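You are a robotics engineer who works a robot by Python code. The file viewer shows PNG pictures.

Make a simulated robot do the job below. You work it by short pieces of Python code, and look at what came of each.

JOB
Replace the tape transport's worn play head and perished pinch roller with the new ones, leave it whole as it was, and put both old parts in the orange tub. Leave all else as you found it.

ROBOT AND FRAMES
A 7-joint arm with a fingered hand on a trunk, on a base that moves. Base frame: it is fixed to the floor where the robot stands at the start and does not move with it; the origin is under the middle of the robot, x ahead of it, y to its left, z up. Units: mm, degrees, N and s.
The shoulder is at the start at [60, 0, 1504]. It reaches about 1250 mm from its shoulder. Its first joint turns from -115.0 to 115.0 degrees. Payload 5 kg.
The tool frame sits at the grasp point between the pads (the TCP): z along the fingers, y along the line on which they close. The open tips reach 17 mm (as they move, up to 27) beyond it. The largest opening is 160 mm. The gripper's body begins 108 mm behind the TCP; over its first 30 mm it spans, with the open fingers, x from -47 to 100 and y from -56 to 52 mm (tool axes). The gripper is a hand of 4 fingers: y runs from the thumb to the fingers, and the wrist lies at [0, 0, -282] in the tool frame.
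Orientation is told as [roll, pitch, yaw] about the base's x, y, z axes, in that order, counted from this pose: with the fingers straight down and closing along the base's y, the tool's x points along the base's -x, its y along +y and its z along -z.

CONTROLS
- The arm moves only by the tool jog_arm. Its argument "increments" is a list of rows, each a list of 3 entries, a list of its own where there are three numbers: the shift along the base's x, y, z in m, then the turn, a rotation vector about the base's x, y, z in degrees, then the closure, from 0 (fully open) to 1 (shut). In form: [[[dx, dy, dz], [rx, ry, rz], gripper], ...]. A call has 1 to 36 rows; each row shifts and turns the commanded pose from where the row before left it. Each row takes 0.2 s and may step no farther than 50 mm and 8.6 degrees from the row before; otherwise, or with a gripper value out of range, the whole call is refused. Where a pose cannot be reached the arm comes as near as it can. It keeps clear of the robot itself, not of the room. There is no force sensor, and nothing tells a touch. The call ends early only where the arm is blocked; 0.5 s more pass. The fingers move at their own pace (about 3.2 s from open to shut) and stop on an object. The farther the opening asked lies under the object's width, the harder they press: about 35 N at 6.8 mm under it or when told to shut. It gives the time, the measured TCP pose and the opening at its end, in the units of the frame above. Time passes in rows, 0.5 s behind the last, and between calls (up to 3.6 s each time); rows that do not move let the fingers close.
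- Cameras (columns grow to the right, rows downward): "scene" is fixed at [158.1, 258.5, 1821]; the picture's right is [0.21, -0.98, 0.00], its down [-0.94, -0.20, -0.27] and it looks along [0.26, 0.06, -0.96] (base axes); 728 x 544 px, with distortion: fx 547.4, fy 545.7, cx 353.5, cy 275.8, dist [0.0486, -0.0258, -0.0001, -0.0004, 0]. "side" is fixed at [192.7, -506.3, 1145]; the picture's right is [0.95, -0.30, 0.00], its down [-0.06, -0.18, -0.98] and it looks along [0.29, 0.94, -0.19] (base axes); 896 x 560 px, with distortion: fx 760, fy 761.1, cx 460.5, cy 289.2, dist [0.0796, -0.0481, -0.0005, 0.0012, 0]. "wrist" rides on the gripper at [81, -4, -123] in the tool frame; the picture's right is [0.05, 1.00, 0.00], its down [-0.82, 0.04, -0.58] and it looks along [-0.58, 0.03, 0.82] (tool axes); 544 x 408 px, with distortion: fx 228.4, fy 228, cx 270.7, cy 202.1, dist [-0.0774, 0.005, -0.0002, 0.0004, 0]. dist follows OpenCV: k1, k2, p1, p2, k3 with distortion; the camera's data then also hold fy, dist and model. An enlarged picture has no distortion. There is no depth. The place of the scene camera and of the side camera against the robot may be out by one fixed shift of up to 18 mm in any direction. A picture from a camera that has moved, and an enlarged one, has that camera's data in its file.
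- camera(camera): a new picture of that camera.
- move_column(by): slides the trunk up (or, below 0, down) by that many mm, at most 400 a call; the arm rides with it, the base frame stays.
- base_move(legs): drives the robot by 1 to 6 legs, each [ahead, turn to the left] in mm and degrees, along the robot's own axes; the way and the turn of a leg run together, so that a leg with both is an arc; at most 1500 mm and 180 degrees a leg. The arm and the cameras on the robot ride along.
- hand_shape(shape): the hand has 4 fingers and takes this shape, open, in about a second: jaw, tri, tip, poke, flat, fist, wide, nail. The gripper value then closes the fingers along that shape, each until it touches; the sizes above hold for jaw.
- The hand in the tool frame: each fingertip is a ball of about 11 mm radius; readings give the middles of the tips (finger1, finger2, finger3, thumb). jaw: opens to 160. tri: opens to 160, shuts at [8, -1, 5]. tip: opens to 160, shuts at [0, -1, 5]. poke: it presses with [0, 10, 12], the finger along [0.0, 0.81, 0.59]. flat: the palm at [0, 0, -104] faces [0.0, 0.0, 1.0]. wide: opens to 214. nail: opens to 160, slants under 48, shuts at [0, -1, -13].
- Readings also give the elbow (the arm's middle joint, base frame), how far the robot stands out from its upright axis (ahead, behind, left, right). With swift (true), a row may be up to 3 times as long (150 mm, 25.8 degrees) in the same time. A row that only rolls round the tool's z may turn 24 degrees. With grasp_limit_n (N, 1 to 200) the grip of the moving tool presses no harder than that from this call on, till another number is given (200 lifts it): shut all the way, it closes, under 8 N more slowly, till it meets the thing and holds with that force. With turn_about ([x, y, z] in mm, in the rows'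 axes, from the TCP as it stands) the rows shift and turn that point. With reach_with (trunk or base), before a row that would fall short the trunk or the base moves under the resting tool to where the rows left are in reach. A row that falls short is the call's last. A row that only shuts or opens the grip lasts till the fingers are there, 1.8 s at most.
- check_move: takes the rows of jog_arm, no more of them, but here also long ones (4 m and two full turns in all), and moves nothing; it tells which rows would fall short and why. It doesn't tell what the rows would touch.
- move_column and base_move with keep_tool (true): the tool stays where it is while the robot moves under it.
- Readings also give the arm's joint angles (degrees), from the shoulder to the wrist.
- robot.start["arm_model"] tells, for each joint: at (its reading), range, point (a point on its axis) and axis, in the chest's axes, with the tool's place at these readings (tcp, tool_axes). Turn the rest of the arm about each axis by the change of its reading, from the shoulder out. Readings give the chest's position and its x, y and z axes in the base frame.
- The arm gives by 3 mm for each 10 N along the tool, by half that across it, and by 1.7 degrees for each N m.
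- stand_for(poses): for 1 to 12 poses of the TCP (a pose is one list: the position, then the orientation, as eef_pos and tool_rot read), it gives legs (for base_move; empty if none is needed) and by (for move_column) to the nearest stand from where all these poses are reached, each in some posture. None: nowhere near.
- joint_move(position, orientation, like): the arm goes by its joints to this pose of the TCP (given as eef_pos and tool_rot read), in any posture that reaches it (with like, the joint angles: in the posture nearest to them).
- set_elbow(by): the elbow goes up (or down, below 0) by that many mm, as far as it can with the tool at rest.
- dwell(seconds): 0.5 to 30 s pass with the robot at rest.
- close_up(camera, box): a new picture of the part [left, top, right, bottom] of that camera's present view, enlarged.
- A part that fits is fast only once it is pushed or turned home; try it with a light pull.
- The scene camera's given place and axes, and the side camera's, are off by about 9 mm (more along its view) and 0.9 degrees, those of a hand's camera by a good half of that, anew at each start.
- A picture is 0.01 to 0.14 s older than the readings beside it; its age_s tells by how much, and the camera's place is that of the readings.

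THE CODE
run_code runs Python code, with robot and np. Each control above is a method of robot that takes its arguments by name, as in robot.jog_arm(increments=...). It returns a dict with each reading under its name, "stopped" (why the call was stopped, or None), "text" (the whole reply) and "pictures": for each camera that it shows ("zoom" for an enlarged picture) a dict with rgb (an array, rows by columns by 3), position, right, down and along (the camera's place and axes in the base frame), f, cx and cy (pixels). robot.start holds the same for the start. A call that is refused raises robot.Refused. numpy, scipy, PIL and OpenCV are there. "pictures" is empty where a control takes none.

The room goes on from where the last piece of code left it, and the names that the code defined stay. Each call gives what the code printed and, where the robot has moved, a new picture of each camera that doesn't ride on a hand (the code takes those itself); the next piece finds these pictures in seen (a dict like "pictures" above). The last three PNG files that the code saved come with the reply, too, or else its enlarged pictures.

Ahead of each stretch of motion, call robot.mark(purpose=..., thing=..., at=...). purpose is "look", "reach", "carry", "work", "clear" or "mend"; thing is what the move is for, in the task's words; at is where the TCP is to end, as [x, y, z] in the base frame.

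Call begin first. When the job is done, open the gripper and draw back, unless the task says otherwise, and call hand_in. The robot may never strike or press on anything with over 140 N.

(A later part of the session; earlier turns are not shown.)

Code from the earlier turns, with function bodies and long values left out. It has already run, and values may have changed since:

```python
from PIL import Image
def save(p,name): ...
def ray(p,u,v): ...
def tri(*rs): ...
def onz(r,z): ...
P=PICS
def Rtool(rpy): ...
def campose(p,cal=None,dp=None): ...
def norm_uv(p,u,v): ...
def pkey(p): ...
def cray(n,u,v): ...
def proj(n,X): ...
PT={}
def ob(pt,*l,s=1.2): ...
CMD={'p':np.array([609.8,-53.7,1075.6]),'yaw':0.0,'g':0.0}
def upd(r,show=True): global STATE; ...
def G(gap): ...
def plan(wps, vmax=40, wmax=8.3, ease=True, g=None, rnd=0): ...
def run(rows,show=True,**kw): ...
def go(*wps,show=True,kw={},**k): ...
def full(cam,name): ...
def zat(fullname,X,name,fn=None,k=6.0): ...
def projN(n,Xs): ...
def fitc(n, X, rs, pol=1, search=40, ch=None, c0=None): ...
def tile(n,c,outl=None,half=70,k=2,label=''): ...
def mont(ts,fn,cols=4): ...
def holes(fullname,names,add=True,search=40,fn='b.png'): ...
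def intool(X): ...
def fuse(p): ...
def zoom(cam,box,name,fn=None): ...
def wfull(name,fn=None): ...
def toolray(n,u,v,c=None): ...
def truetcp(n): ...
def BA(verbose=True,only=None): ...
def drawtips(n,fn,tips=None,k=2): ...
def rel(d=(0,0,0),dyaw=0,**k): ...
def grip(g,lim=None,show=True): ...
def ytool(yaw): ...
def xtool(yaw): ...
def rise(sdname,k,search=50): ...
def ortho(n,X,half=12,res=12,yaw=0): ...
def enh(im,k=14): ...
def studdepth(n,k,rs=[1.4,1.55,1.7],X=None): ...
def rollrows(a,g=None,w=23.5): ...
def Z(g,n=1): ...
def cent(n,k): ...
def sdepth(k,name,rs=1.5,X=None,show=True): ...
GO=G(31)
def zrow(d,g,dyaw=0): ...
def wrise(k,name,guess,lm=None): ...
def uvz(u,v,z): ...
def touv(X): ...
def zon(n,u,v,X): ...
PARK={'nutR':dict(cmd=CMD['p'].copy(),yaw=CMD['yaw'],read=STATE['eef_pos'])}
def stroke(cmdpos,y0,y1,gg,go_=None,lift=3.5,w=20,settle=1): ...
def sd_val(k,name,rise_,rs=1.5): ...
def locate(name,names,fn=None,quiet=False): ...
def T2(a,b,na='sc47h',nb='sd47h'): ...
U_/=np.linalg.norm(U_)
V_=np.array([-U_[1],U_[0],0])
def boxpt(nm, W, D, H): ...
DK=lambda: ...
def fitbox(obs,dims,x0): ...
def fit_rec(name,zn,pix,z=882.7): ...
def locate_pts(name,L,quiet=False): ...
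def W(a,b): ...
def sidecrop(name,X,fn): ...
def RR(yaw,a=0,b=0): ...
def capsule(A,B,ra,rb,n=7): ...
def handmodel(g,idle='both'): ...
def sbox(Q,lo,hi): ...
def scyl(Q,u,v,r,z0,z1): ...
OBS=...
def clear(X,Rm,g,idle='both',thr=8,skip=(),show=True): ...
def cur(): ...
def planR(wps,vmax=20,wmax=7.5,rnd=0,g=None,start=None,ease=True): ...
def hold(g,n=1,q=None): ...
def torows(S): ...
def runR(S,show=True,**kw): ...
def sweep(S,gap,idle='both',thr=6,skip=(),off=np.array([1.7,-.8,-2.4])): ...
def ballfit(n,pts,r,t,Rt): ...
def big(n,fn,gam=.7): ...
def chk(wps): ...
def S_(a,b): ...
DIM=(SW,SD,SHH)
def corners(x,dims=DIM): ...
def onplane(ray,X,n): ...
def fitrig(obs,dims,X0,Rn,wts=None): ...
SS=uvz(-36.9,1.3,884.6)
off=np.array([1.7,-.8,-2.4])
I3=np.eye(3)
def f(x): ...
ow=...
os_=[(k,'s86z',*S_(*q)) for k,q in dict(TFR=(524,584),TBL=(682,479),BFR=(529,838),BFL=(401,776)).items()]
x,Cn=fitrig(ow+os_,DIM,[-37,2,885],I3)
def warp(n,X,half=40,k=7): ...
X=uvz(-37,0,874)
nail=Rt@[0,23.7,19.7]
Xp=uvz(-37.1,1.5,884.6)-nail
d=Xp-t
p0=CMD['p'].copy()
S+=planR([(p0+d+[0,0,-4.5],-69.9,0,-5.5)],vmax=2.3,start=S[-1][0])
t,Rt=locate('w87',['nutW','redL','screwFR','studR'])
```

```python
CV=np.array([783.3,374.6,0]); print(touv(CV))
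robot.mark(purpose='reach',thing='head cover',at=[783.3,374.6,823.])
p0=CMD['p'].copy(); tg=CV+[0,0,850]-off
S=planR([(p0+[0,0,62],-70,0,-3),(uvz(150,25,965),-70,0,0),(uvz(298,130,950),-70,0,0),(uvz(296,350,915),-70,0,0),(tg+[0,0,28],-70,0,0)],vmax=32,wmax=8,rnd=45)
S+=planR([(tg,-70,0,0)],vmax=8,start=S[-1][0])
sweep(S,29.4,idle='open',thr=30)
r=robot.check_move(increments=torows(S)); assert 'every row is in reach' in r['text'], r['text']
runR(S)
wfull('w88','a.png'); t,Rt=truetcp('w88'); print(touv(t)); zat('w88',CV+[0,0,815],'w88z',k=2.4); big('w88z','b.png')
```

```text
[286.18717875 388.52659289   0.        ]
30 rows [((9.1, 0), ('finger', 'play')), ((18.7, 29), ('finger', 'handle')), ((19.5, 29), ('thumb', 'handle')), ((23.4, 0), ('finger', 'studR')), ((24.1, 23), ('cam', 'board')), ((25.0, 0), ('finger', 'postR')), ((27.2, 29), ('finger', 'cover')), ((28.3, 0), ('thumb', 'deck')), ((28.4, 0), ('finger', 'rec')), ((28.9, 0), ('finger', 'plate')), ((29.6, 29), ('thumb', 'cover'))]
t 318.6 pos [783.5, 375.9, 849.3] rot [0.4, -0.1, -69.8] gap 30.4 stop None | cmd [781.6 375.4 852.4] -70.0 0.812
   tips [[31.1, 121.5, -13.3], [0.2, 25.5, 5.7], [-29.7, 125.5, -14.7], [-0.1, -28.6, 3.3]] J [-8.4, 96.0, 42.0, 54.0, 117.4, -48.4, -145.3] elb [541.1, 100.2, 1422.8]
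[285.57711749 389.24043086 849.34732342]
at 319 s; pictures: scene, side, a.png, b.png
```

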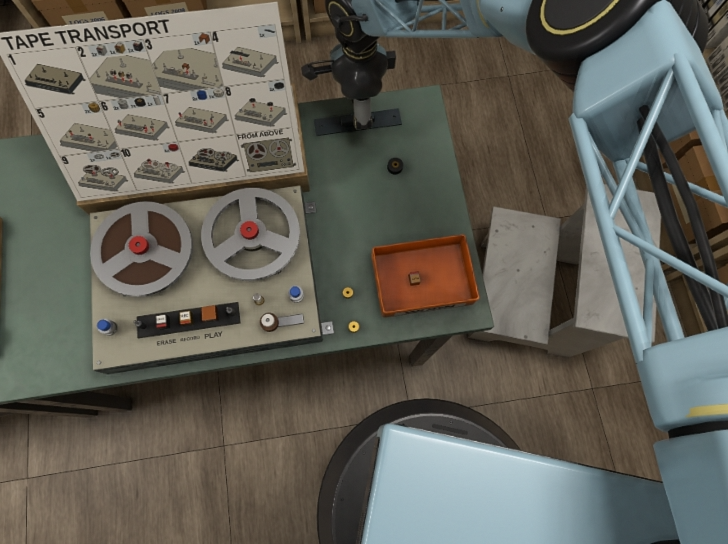

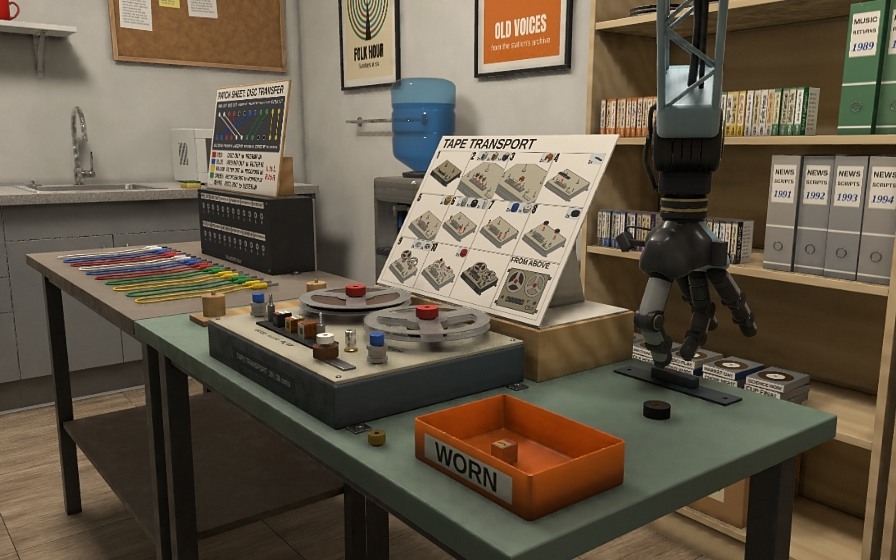

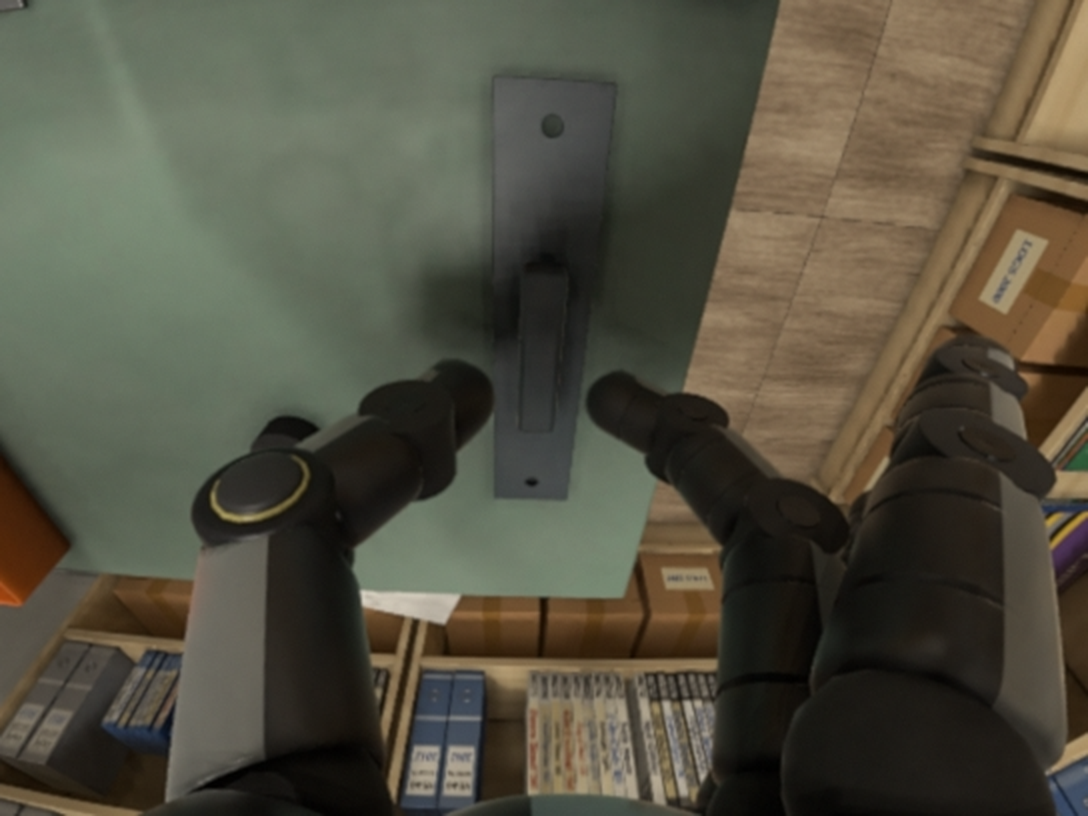

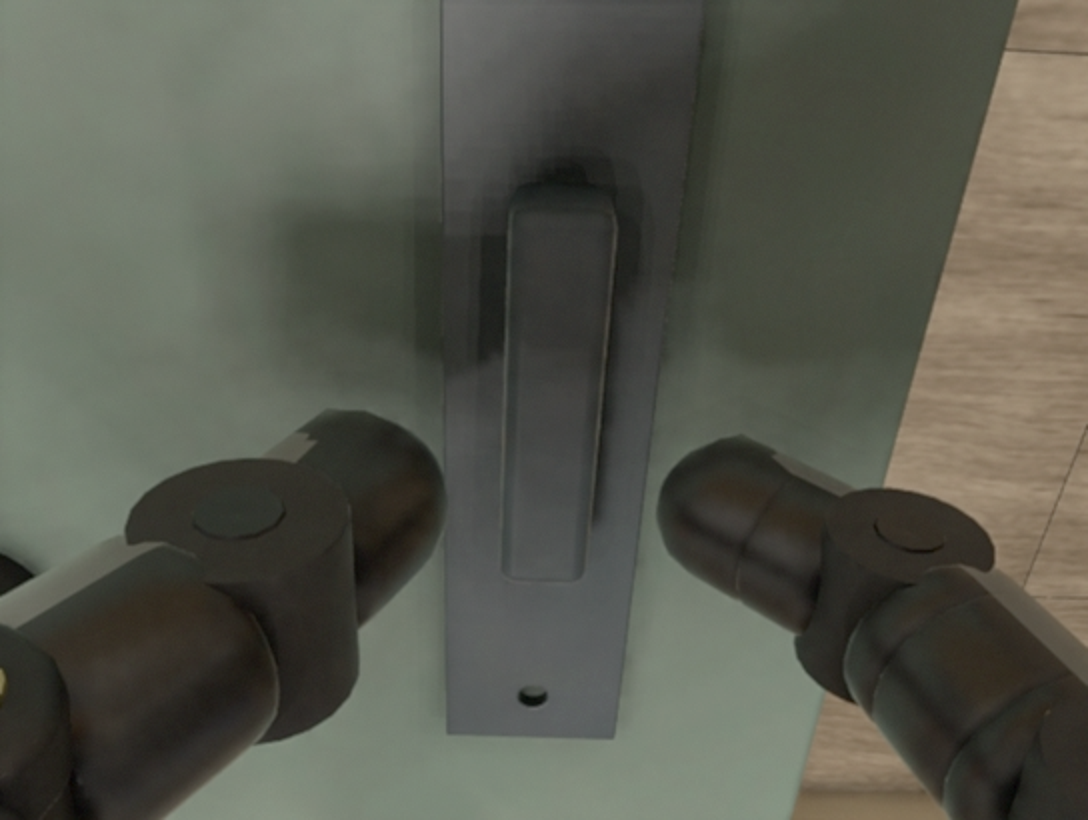

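```python
def holes(name,guess,fn,pol=(1,1),search=40):
    out=[];ts=[]
    for i,X in enumerate(guess):
        n=name+'h%d'%i; zat(name,X,n); best=None
        for pl in(1,-1):
            c,r,o,s=fitc(n,X,[3.0,3.3],pol=pl,search=search)
            if best is None or (s>best[3] and 2.8<r<3.7): best=(c,r,o,s)
        c,r,o,s=best; out.append((n,c)); ts.append(tile(n,c,o,half=90,label='%.2f %.2f'%(r,s)))
    mont(ts,fn); return out
g0=[onz(cray('w88',*W(552,125)),803.3),onz(cray('w88',*W(531,482)),803.3)]
hs=holes('w88',g0,'a.png')
for z in(802.5,803.3,804):
    A,B=[onz(cray(n,*c),z) for n,c in hs]; print(z,touv(A).round(2),touv(B).round(2),np.linalg.norm(A-B).round(2),touv((A+B)/2).round(2))
```

```text
802.5 [207.33 389.7  802.5 ] [363.56 389.43 802.5 ] 156.24 [285.45 389.56 802.5 ]
803.3 [207.28 389.67 803.3 ] [362.76 389.4  803.3 ] 155.48 [285.02 389.54 803.3 ]
804 [207.25 389.65 804.  ] [362.06 389.38 804.  ] 154.82 [284.65 389.51 804.  ]
at 319 s; pictures: a.png
```

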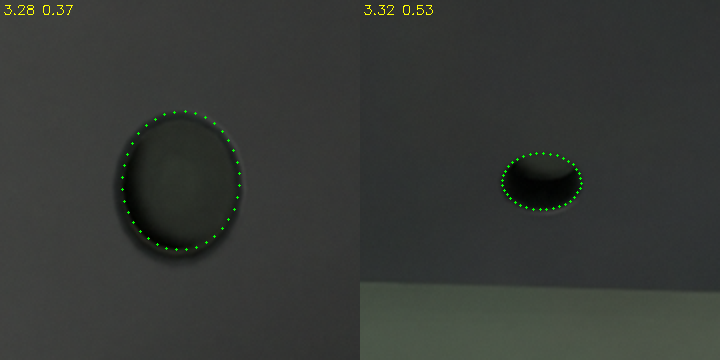

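```python
d=uvz(285.3,389.3,823.1)-t
runR(planR([(CMD['p']+d*[1,1,.4],-69.9,0,-2.2),(CMD['p']+d,-69.9,0,-2.2)],vmax=8)+[])
runR(hold(G(9)),grasp_limit_n=18)
CS=uvz(-77.9,0,912.2)
robot.mark(purpose='carry',thing='head cover',at=[float(x) for x in CS])
runR(planR([(CMD['p']+[0,0,22]+2*U_,-69.9,0,-2.2)],vmax=8))
wfull('w89','a.png'); t,Rt=truetcp('w89'); print(touv(t)); sidecrop('s89',t-[0,0,15],'b.png')
```

```text
t 320.1 pos [781.7, 375.9, 823.9] rot [2.5, 0.0, -69.8] gap 30.4 stop None | cmd [781.6 375.7 826.2] -69.9 0.812
   tips [[31.1, 121.5, -13.3], [0.2, 25.5, 5.7], [-29.7, 125.5, -14.7], [-0.1, -28.6, 3.3]] J [-8.7, 97.8, 41.0, 53.5, 115.4, -45.0, -143.8] elb [536.9, 104.8, 1404.1]
t 321.6 pos [781.9, 376.0, 823.4] rot [2.5, 0.0, -69.9] gap 13.2 stop None | cmd [781.6 375.7 826.2] -69.9 0.944
   tips [[29.6, 110.1, -3.6], [0.2, 15.6, 5.0], [-30.1, 107.8, -2.2], [0.1, -18.0, 2.4]] J [-8.8, 97.8, 41.0, 53.4, 115.4, -45.0, -143.8] elb [538.6, 104.9, 1402.5]
t 323.2 pos [783.9, 373.7, 845.0] rot [2.5, 0.0, -69.8] gap 13.2 stop None | cmd [782.3 373.8 848.2] -69.9 0.944
   tips [[30.0, 101.9, 2.0], [0.2, 15.6, 5.0], [-30.1, 96.7, 4.3], [0.1, -18.0, 2.4]] J [-8.2, 95.2, 40.1, 56.3, 116.4, -44.8, -143.1] elb [542.8, 102.0, 1425.2]
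[287.54383215 388.35969198 845.16972161]
at 323 s; pictures: scene, side, a.png, b.png
```

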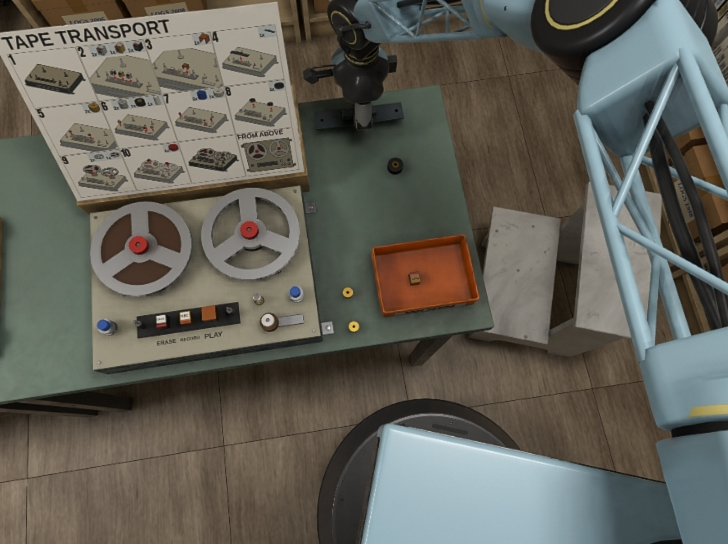

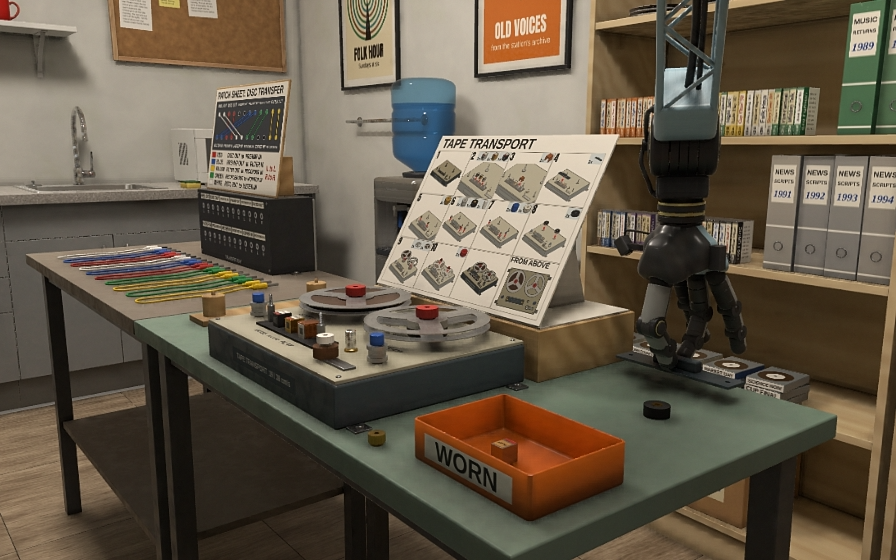

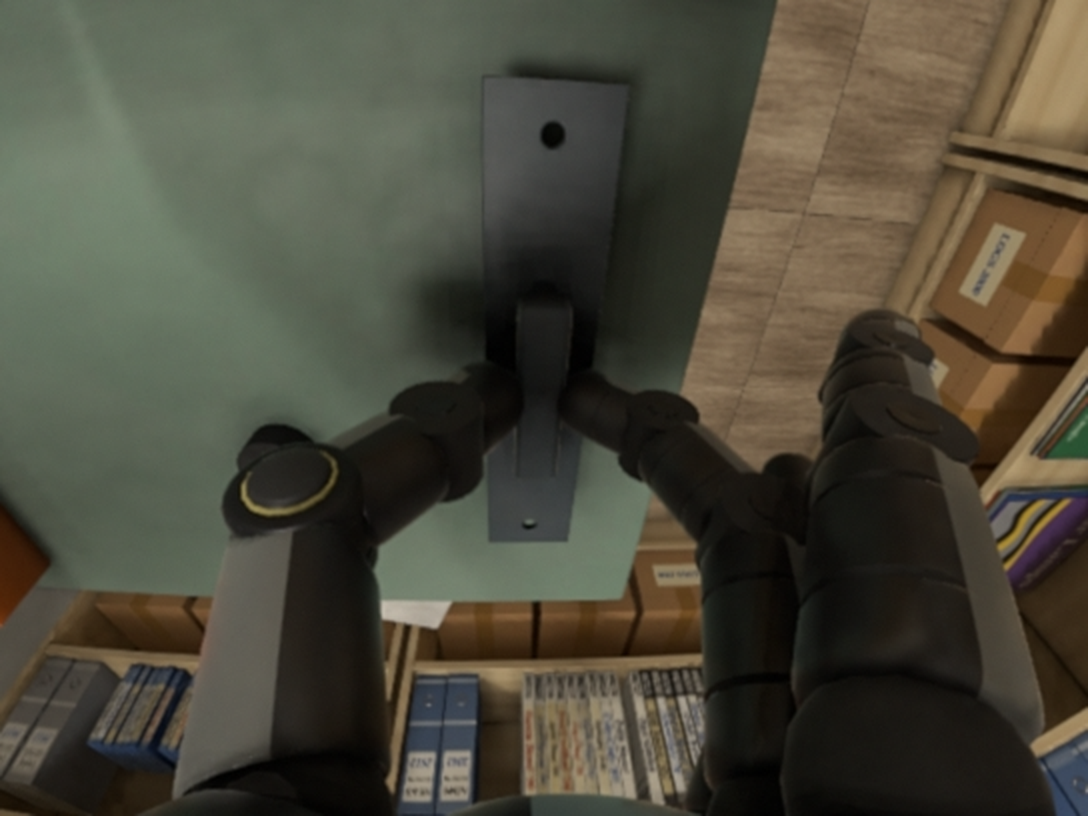

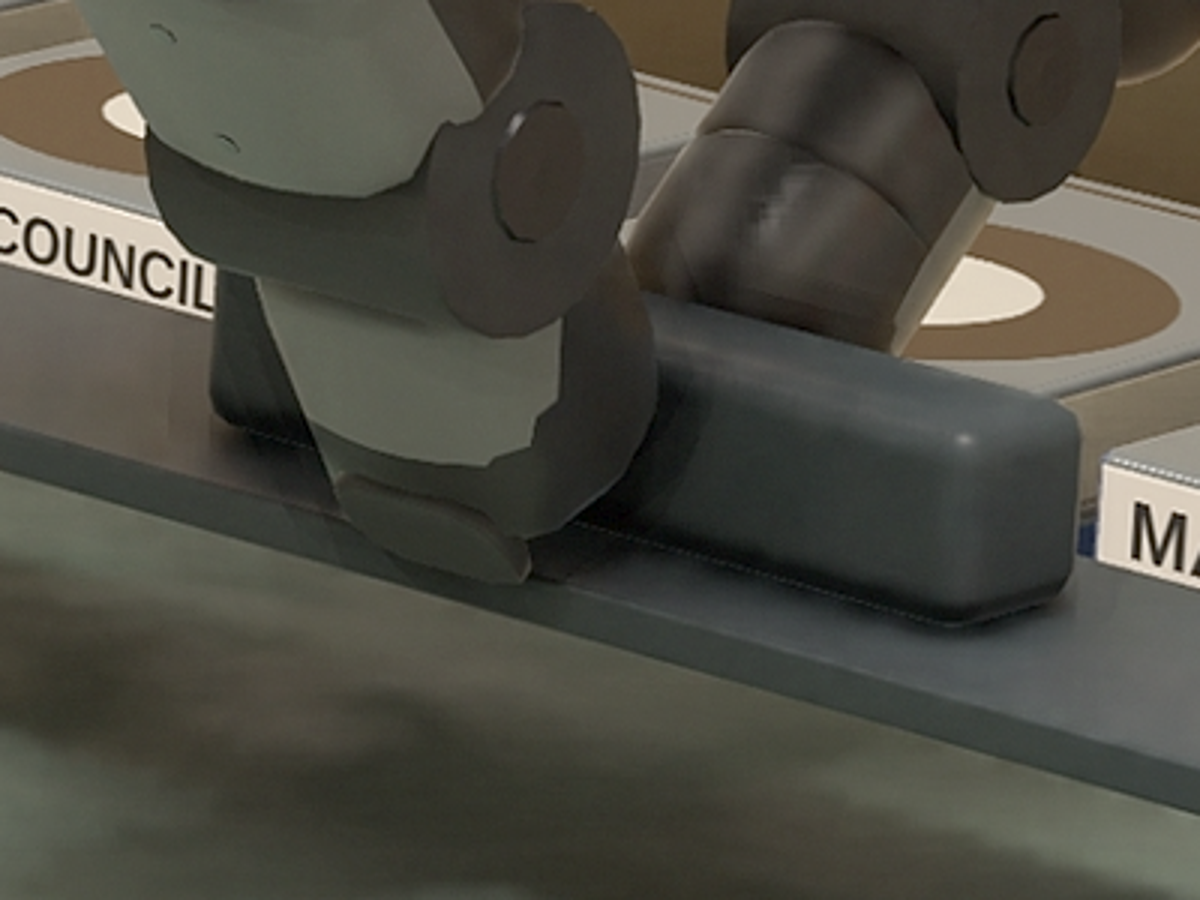

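```python
p0=CMD['p'].copy(); tg=np.r_[CS[:2],935.]-np.array([1.8,-.5,-2.5])
S=planR([(uvz(298,330,910),-69.9,0,-2.2),(uvz(300,110,965),-69.9,0,-2.2),(uvz(150,15,980),-69.9,0,-2.2),(uvz(-62,0,980),-69.9,0,-2.2),(tg+[0,0,26],-69.9,0,-2.2)],vmax=30,wmax=8,rnd=45)
S+=planR([(tg,-69.9,0,-2.2)],vmax=7,start=S[-1][0])
sweep(S,14,thr=25)
r=robot.check_move(increments=torows(S)); assert 'every row is in reach' in r['text'], r['text']
runR(S)
t,Rt=locate('w90',['nutW','redR','redL','screwFR','screwFL'],'c.png'); wfull('w90f','a.png')
full('side','s90'); zat('s90',uvz(-70,0,905),'s90z','b.png',k=6)
```

```text
32 rows [((15.3, 0), ('finger', 'handle')), ((22.5, 0), ('thumb', 'handle'))]
t 329.9 pos [292.7, 579.4, 934.7] rot [2.5, 0.0, -69.8] gap 13.1 stop None | cmd [290.2 580.4 937.5] -69.9 0.944
   tips [[30.0, 101.9, 2.0], [0.2, 15.6, 5.0], [-30.1, 96.7, 4.3], [0.1, -18.0, 2.4]] J [-38.2, 77.7, 38.3, 100.6, 92.7, -38.4, -67.4] elb [428.4, 328.7, 1576.3]
w90 true [292.22 579.51 934.27] uv [-77.45   0.05] rpy [  2.5   -0.03 -69.74] sd [0.19 0.18 0.18] true-cmd [ 2.01 -0.9  -3.23] used ['nutW', 'redL', 'screwFR'] res [ 0.  -0.2  0.   0.1 -0.   0. ]
at 330 s; pictures: scene, side, c.png, a.png, b.png
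```

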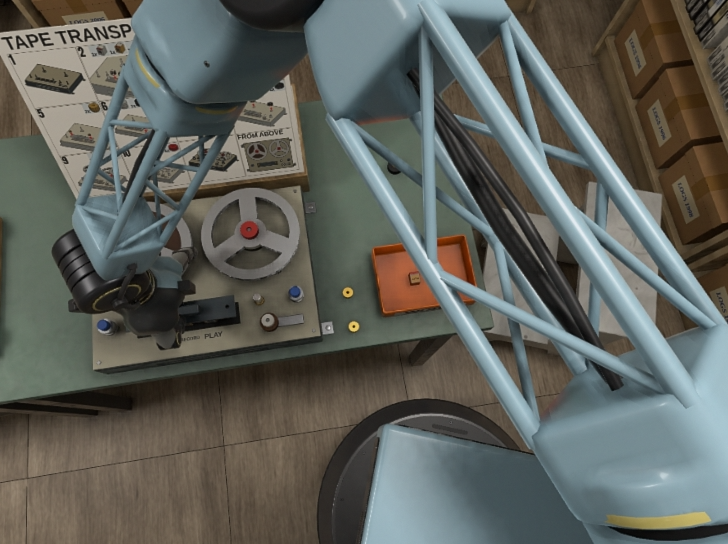

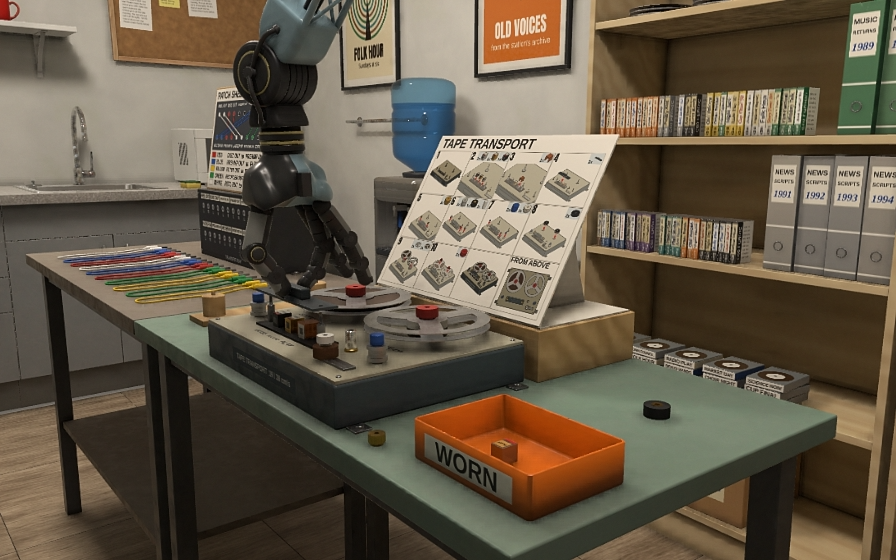

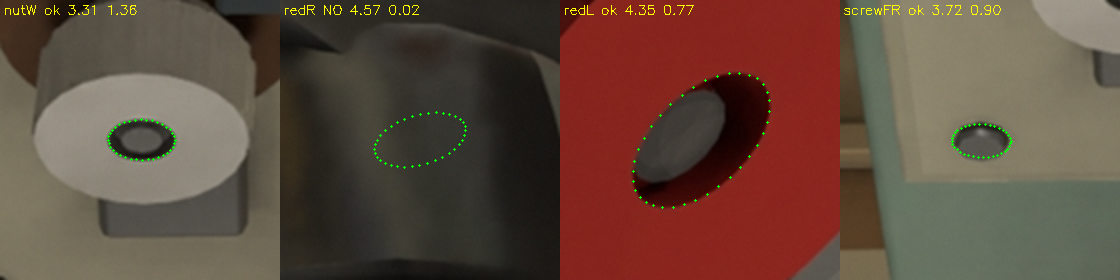

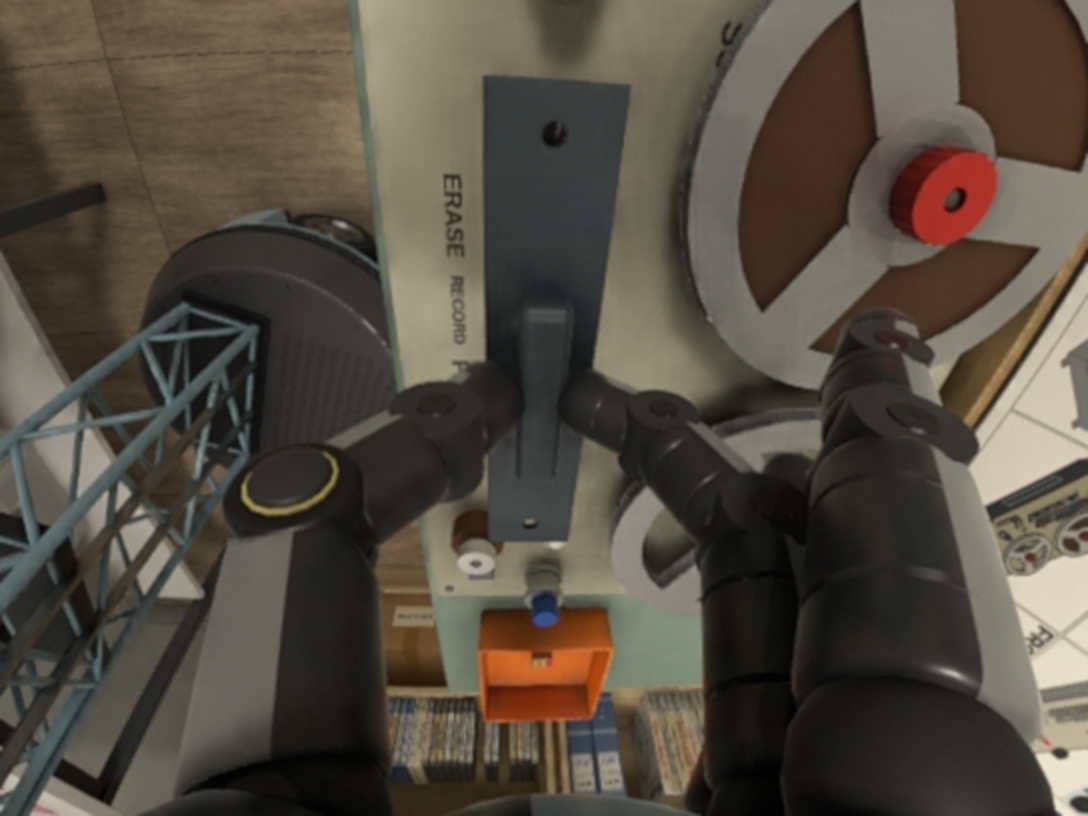

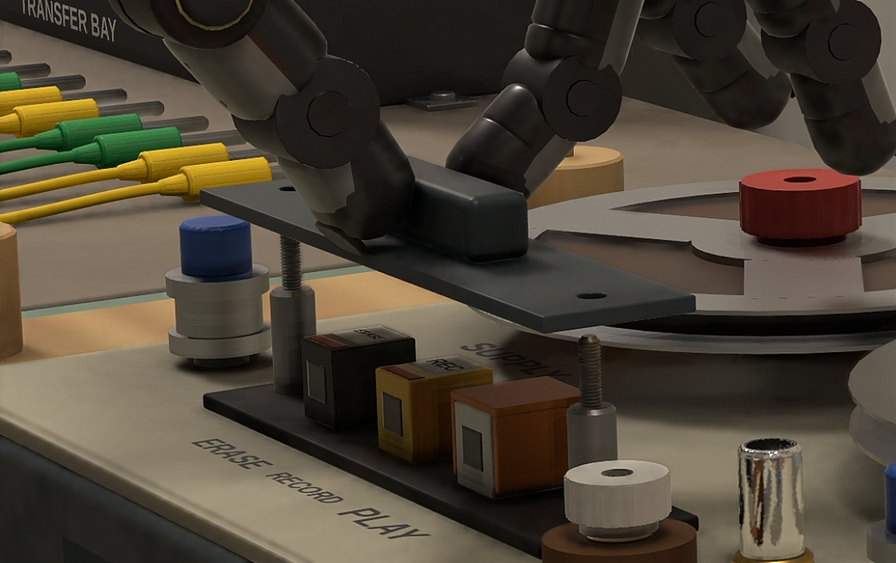

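```python
hs=holes('w90',[uvz(-155.8,0,914.5),uvz(0,0,914.5)],'a.png')
sp=[]
ts=[]
for X,c0 in((uvz(-155.8,0,914.5),(288,188)),(uvz(0,0,914.5),(592,296))):
    c,r,o,s=fitc('s90z',X,[3.2],search=6,c0=c0); sp.append(c); ts.append(tile('s90z',c,o,half=45,k=4,label='%.2f %.2f'%(r,s)))
mont(ts,'b.png')
HH=[]
for (n,c),c2 in zip(hs,sp):
    X,e=tri(cray(n,*c),cray('s90z',*c2)); HH.append(X); print(touv(X).round(2),np.round(e,2))
print(np.linalg.norm(HH[0]-HH[1]))
print('studs by side', touv(zon('s90z',589,336,PT['studR'])).round(2))
for k,q in dict(FR=(541,317),BR=(695,296),FL=(200,191)).items(): print(k,touv(onz(cray('s90z',*q),914.3)).round(1))
big('w90h0','c.png',.5)
```

```text
[-155.19    0.07  914.21] [0.55 0.55]
[  1.74   0.24 914.  ] [0.13 0.13]
156.9311582932197
studs by side [  0.05   0.09 904.49]
FR [ 16.1 -19.7 914.3]
BR [ 17.4  17.3 914.3]
FL [-164.7  -19.   914.3]
at 330 s; pictures: a.png, b.png, c.png
```

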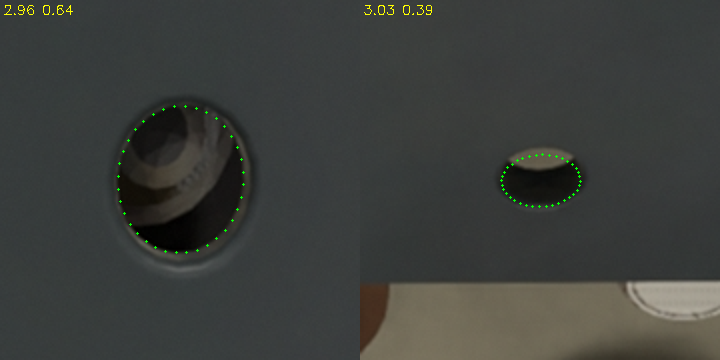

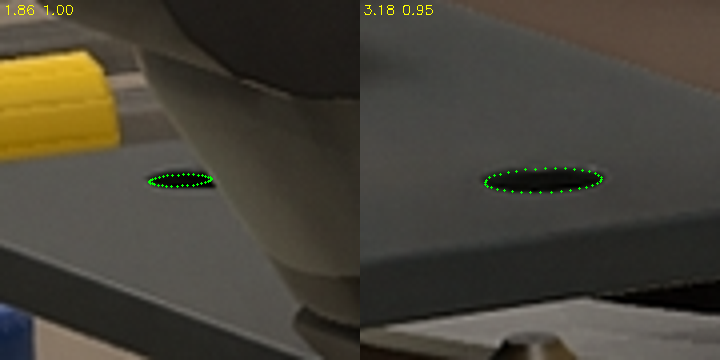

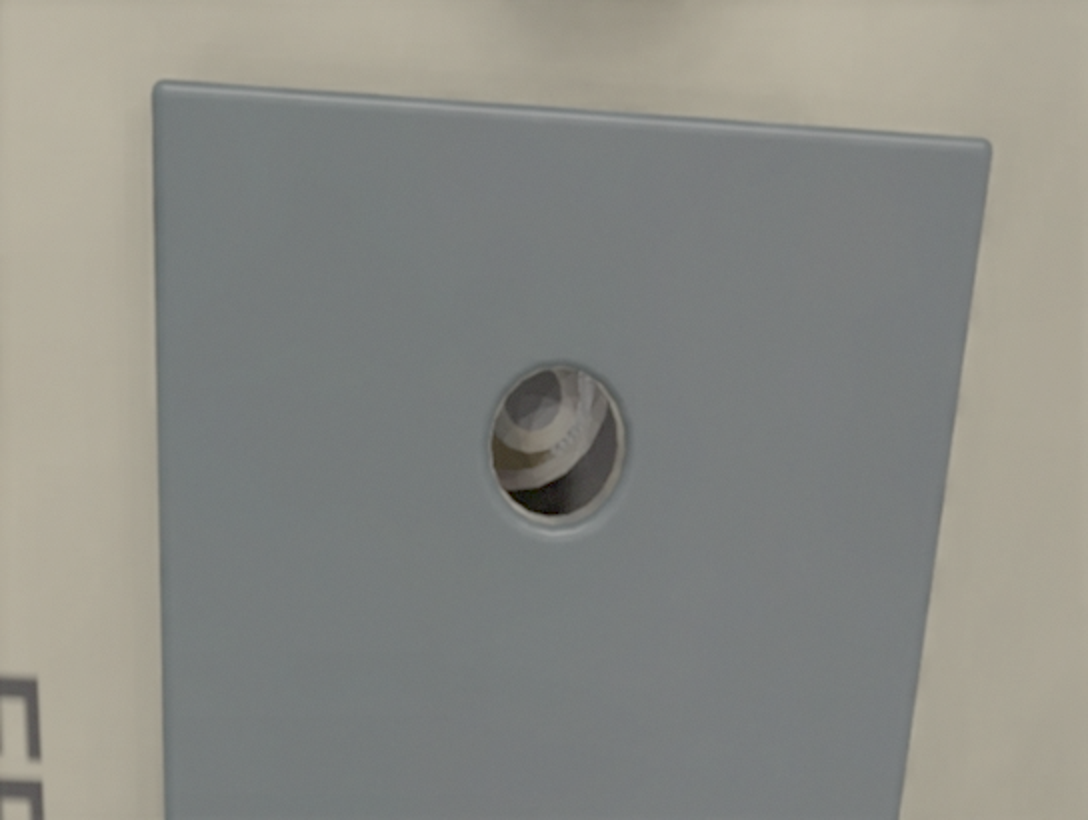

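```python
st=onz(cray('w90h0',*W(533,400)),904.7); ho=onz(cray('w90h0',*W(557,446)),914.2); print(touv(st).round(2),touv(ho).round(2))
c=hs[1][1]+[0,-1.5]; X,e=tri(cray(hs[1][0],*c),cray('s90z',*sp[1])); print(touv(X).round(2),e)
```

```text
[-156.17    0.07  904.7 ] [-154.91    0.71  914.2 ]
[  1.53   0.28 913.92] [0.06183540565417114, 0.06183540565407487]
at 330 s; pictures: none, as the robot has not moved
```

```python
d=-1.35*U_-0.45*V_; p0=CMD['p'].copy()
runR(planR([(p0+d+[0,0,-2.5],-69.75,0,-2.2),(p0+d+[0,0,-12],-69.75,0,-2.2)],vmax=3))
t,Rt=locate('w91',['nutW','redL','screwFR']); zat('w91',uvz(-155.8,0,903),'w91z'); big('w91z','a.png',.6)
full('side','s91'); zat('s91',uvz(-70,0,905),'s91z','b.png',k=6)
```

```text
t 331.6 pos [291.2, 580.1, 924.5] rot [2.5, 0.0, -69.8] gap 13.1 stop None | cmd [289.3 581.5 925.5] -69.8 0.944
   tips [[30.0, 101.9, 2.0], [0.2, 15.6, 5.0], [-30.1, 96.7, 4.3], [0.1, -18.0, 2.4]] J [-38.6, 78.7, 37.9, 99.8, 92.1, -38.1, -67.1] elb [428.7, 335.0, 1568.2]
w91 true [290.95 580.79 923.62] uv [-79.1   -0.69] rpy [  2.54   0.   -69.74] sd [0.19 0.18 0.17] true-cmd [ 1.63 -0.73 -1.88] used ['nutW', 'redL', 'screwFR'] res [-0.  -0.4  0.1  0.1 -0.1  0.1]
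at 332 s; pictures: scene, side, a.png, b.png
```

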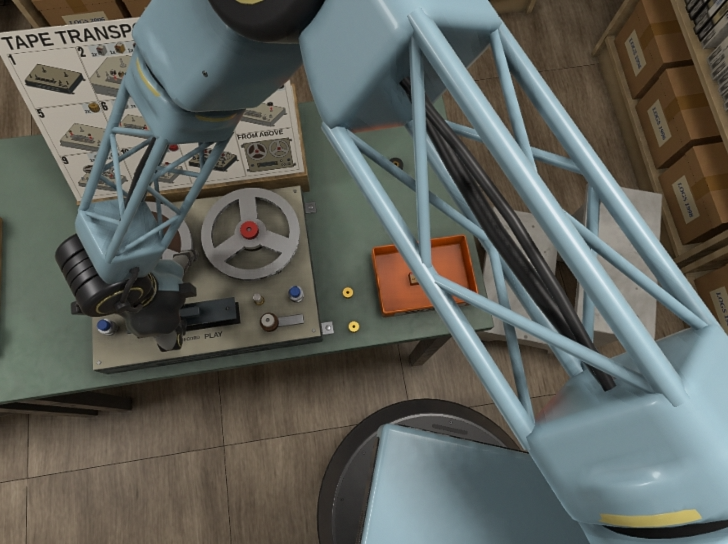

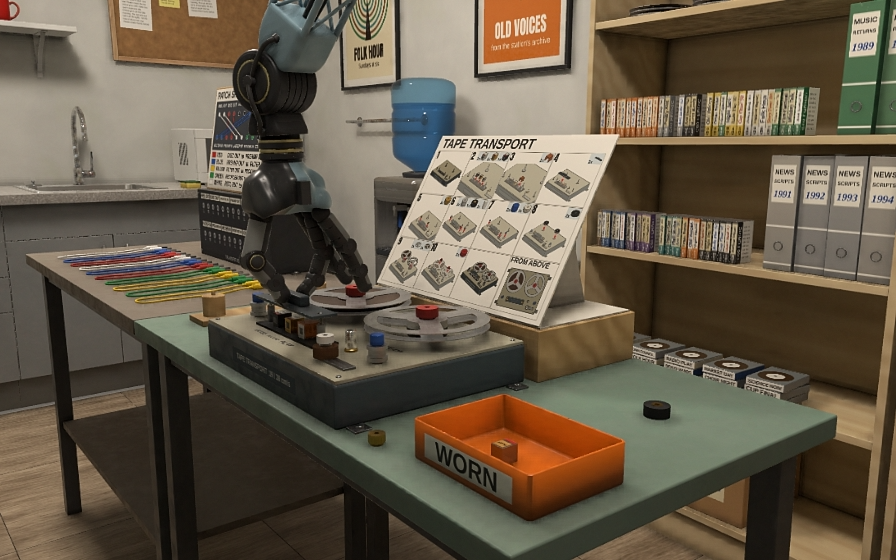

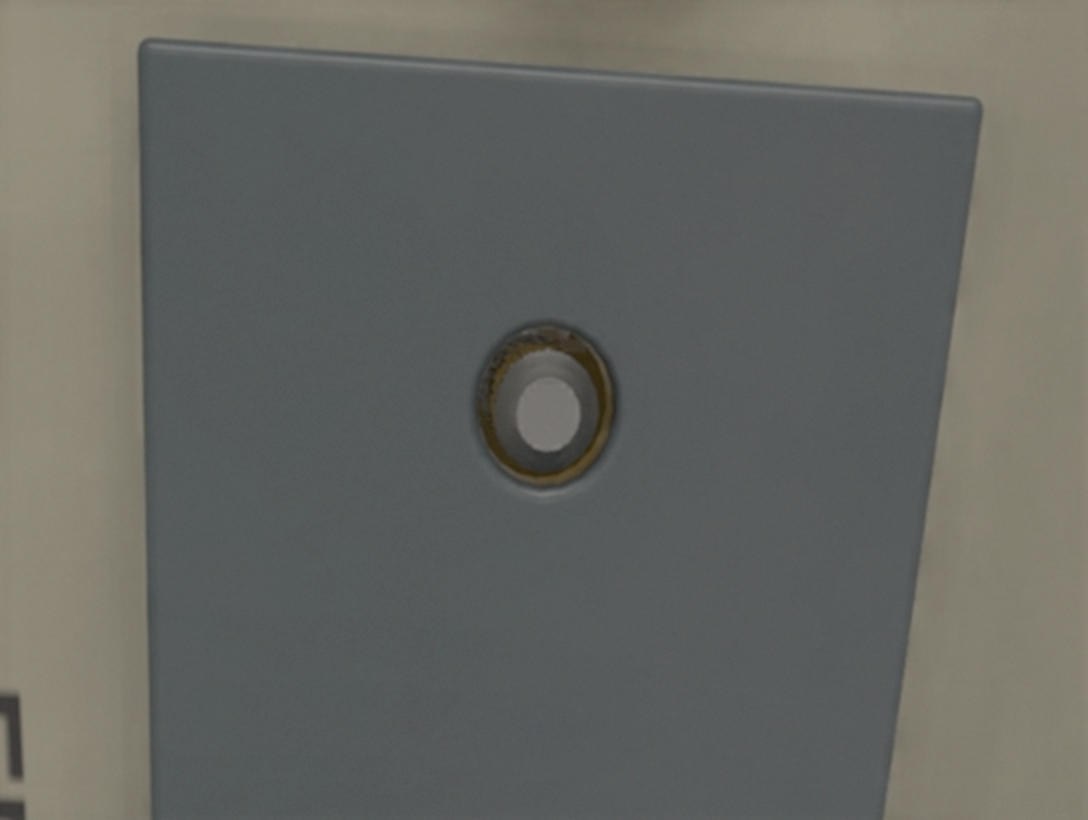

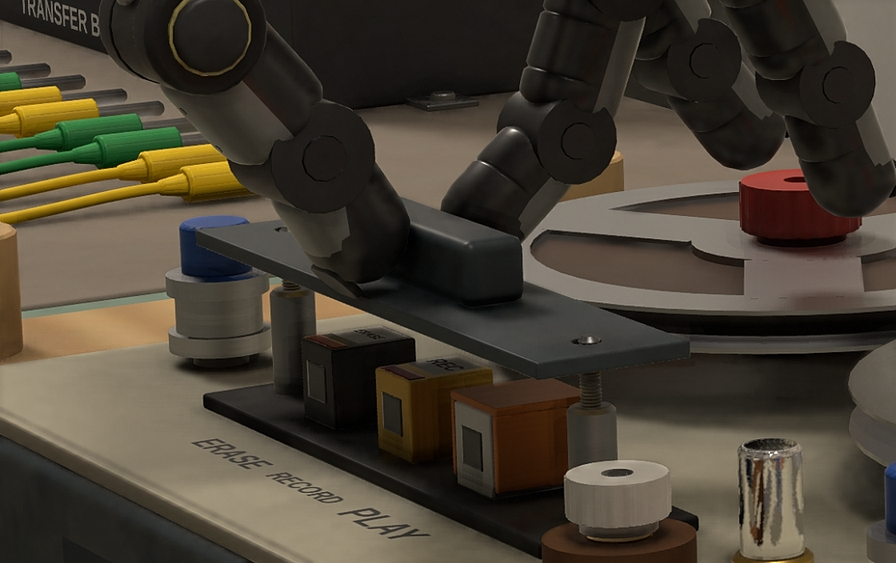

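```python
runR(planR([(CMD['p']+0.2*V_+[0,0,-12.6],-69.75,0,-2.2)],vmax=3.5))
t,Rt=locate('w92',['nutW','redL','screwFR','studL','studR'])
full('side','s92'); zat('s92',uvz(-70,0,905),'s92z','b.png',k=6)
print('cover top by side cam', touv(zon('s92z',*proj('s92z',PT['covFR']),PT['covFR'])), proj('s92z',PT['covFR']),proj('s92z',PT['covFL']),proj('s92z',PT['covBR']))
```

```text
t 333.0 pos [290.5, 581.0, 912.4] rot [2.5, 0.0, -69.9] gap 12.8 stop None | cmd [289.5 581.6 912.9] -69.8 0.944
   tips [[30.0, 101.9, 2.0], [0.2, 15.6, 5.0], [-30.1, 96.7, 4.3], [0.1, -18.0, 2.4]] J [-39.0, 79.8, 37.5, 98.7, 91.6, -37.9, -67.0] elb [423.5, 337.5, 1561.2]
w92 true [291.7  582.05 912.27] uv [-80.02   0.45] rpy [  2.48  -0.   -69.82] sd [0.19 0.17 0.16] true-cmd [ 2.19  0.46 -0.63] used ['nutW', 'redL', 'screwFR'] res [-0.1 -0.1  0.  -0.   0.4  0. ]
cover top by side cam [ 12.94637984 -18.88907365 891.94320506] [541.0311542  414.08689445] [198.46973883 276.83663016] [695.15790058 390.46870183]
at 333 s; pictures: scene, side, b.png
```

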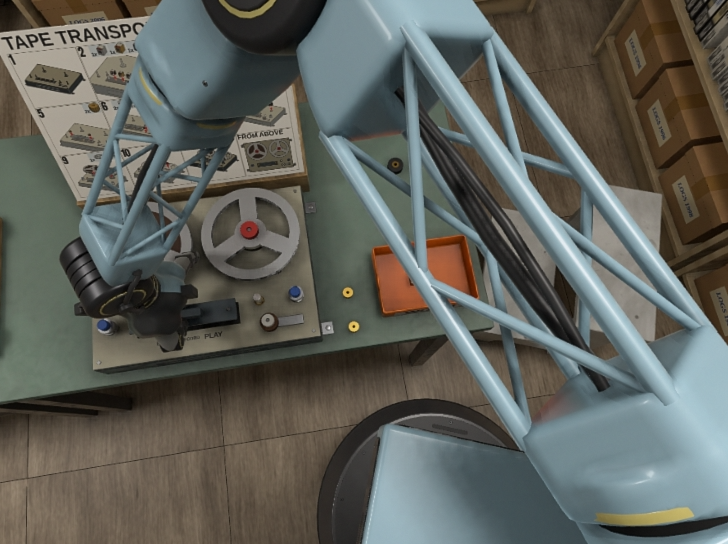

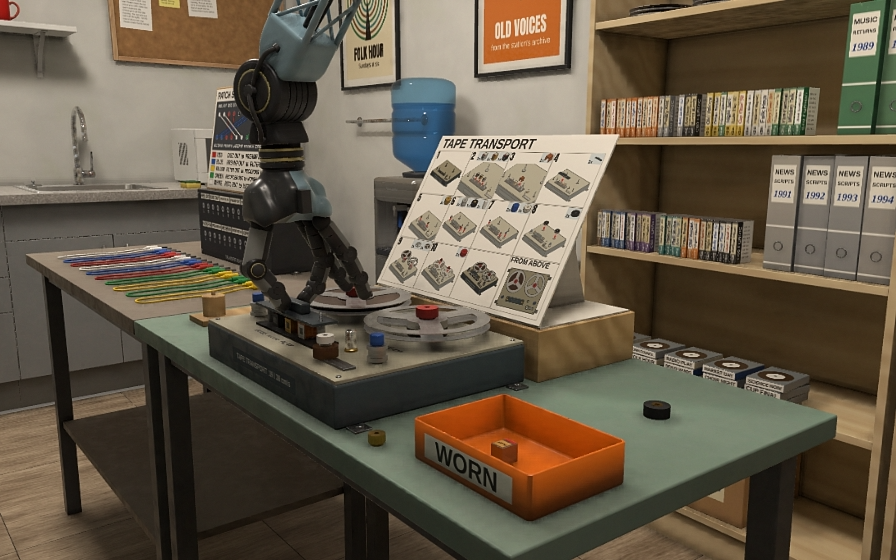

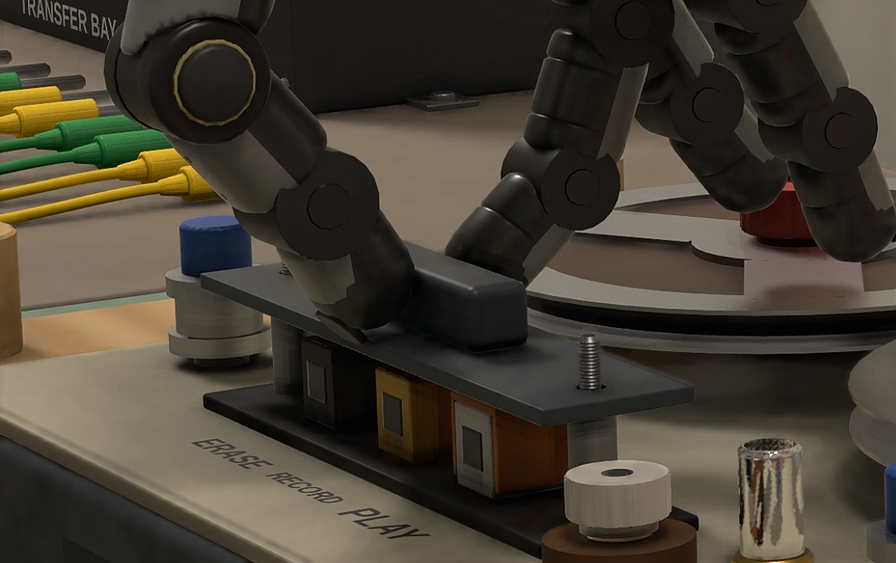

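```python
OBS.pop('cover'); OBS.pop('handle')
OBS['cover']=('b',(-169.5,-19,888),(13.5,19,892.2)); OBS['handle']=('b',(-112,-8,892),(-44,8,908.2)); OBS['blueR']=('c',117,15,8.5,859,896.4); OBS['blueRf']=('c',117,15,13,859,884)
NR=PARK['nutR']['X']
robot.mark(purpose='clear',thing='head cover',at=[float(x) for x in t+[0,0,40]])
runR(hold(GO))
robot.mark(purpose='reach',thing='brass nut',at=[float(NR[0]),float(NR[1]),819.])
p0=CMD['p'].copy(); off=np.array([1.2,-1.2,-2.2]); tg=np.r_[NR[:2],842.]-off
S=planR([(p0+[0,0,52],-69.8,0,-1),(uvz(190,-40,965),-69.8,0,0),(tg+[0,0,75],-69.8,0,0),(tg+[0,0,28],-69.8,0,0)],vmax=28,wmax=8,rnd=35)
S+=planR([(tg,-69.8,0,0)],vmax=9,start=S[-1][0])
sweep(S,31,idle='open',thr=20)
runR(S)
wfull('w93','a.png'); t,Rt=truetcp('w93'); zat('w93',NR,'w93n'); c,r,o,s=fitc('w93n',NR,[2.7,3.0]); X=onz(cray('w93n',*c),811.9); print(r,s,touv(X),Rt.T@(X-t))
full('side','s93'); zat('s93',uvz(-70,0,905),'s93z','b.png',k=6)
X0=uvz(5,0,892)
Image.fromarray(np.hstack([warp('sd46n',X0),warp('s93z',X0)])).save('c.png')
```

```text
t 334.9 pos [292.5, 581.6, 911.5] rot [2.5, 0.0, -69.8] gap 32.9 stop None | cmd [289.5 581.6 912.9] -69.8 0.806
   tips [[29.6, 123.8, -12.5], [-0.2, 26.3, 6.4], [-30.2, 120.8, -10.6], [0.3, -28.8, 3.4]] J [-39.1, 80.0, 37.4, 98.5, 91.5, -37.8, -67.0] elb [426.3, 333.0, 1556.4]
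22 rows [((8.9, 0), ('finger', 'handle')), ((9.4, 0), ('thumb', 'handle')), ((11.5, 0), ('finger', 'cover')), ((13.2, 0), ('thumb', 'cover')), ((16.7, 21), ('idle-1', 'tubL')), ((17.7, 21), ('finger', 'pnutR')), ((18.7, 21), ('thumb', 'pnutR')), ((19.6, 21), ('idle-1', 'tubB'))]
t 339.7 pos [349.3, 290.0, 842.4] rot [0.2, 0.2, -69.8] gap 32.9 stop None | cmd [348.7 292.7 844.2] -69.8 0.806
   tips [[29.6, 123.8, -12.5], [-0.2, 26.3, 6.4], [-30.3, 125.1, -15.7], [0.3, -28.8, 3.4]] J [-14.5, 83.6, 26.4, 119.6, 51.7, -33.9, -48.9] elb [535.9, 147.9, 1522.1]
2.863106792902163 0.830789511070332 [213.42668782 -46.9221066  811.9       ] [ 0.08531918  0.28696564 30.48809647]
at 340 s; pictures: scene, side, a.png, b.png, c.png
```

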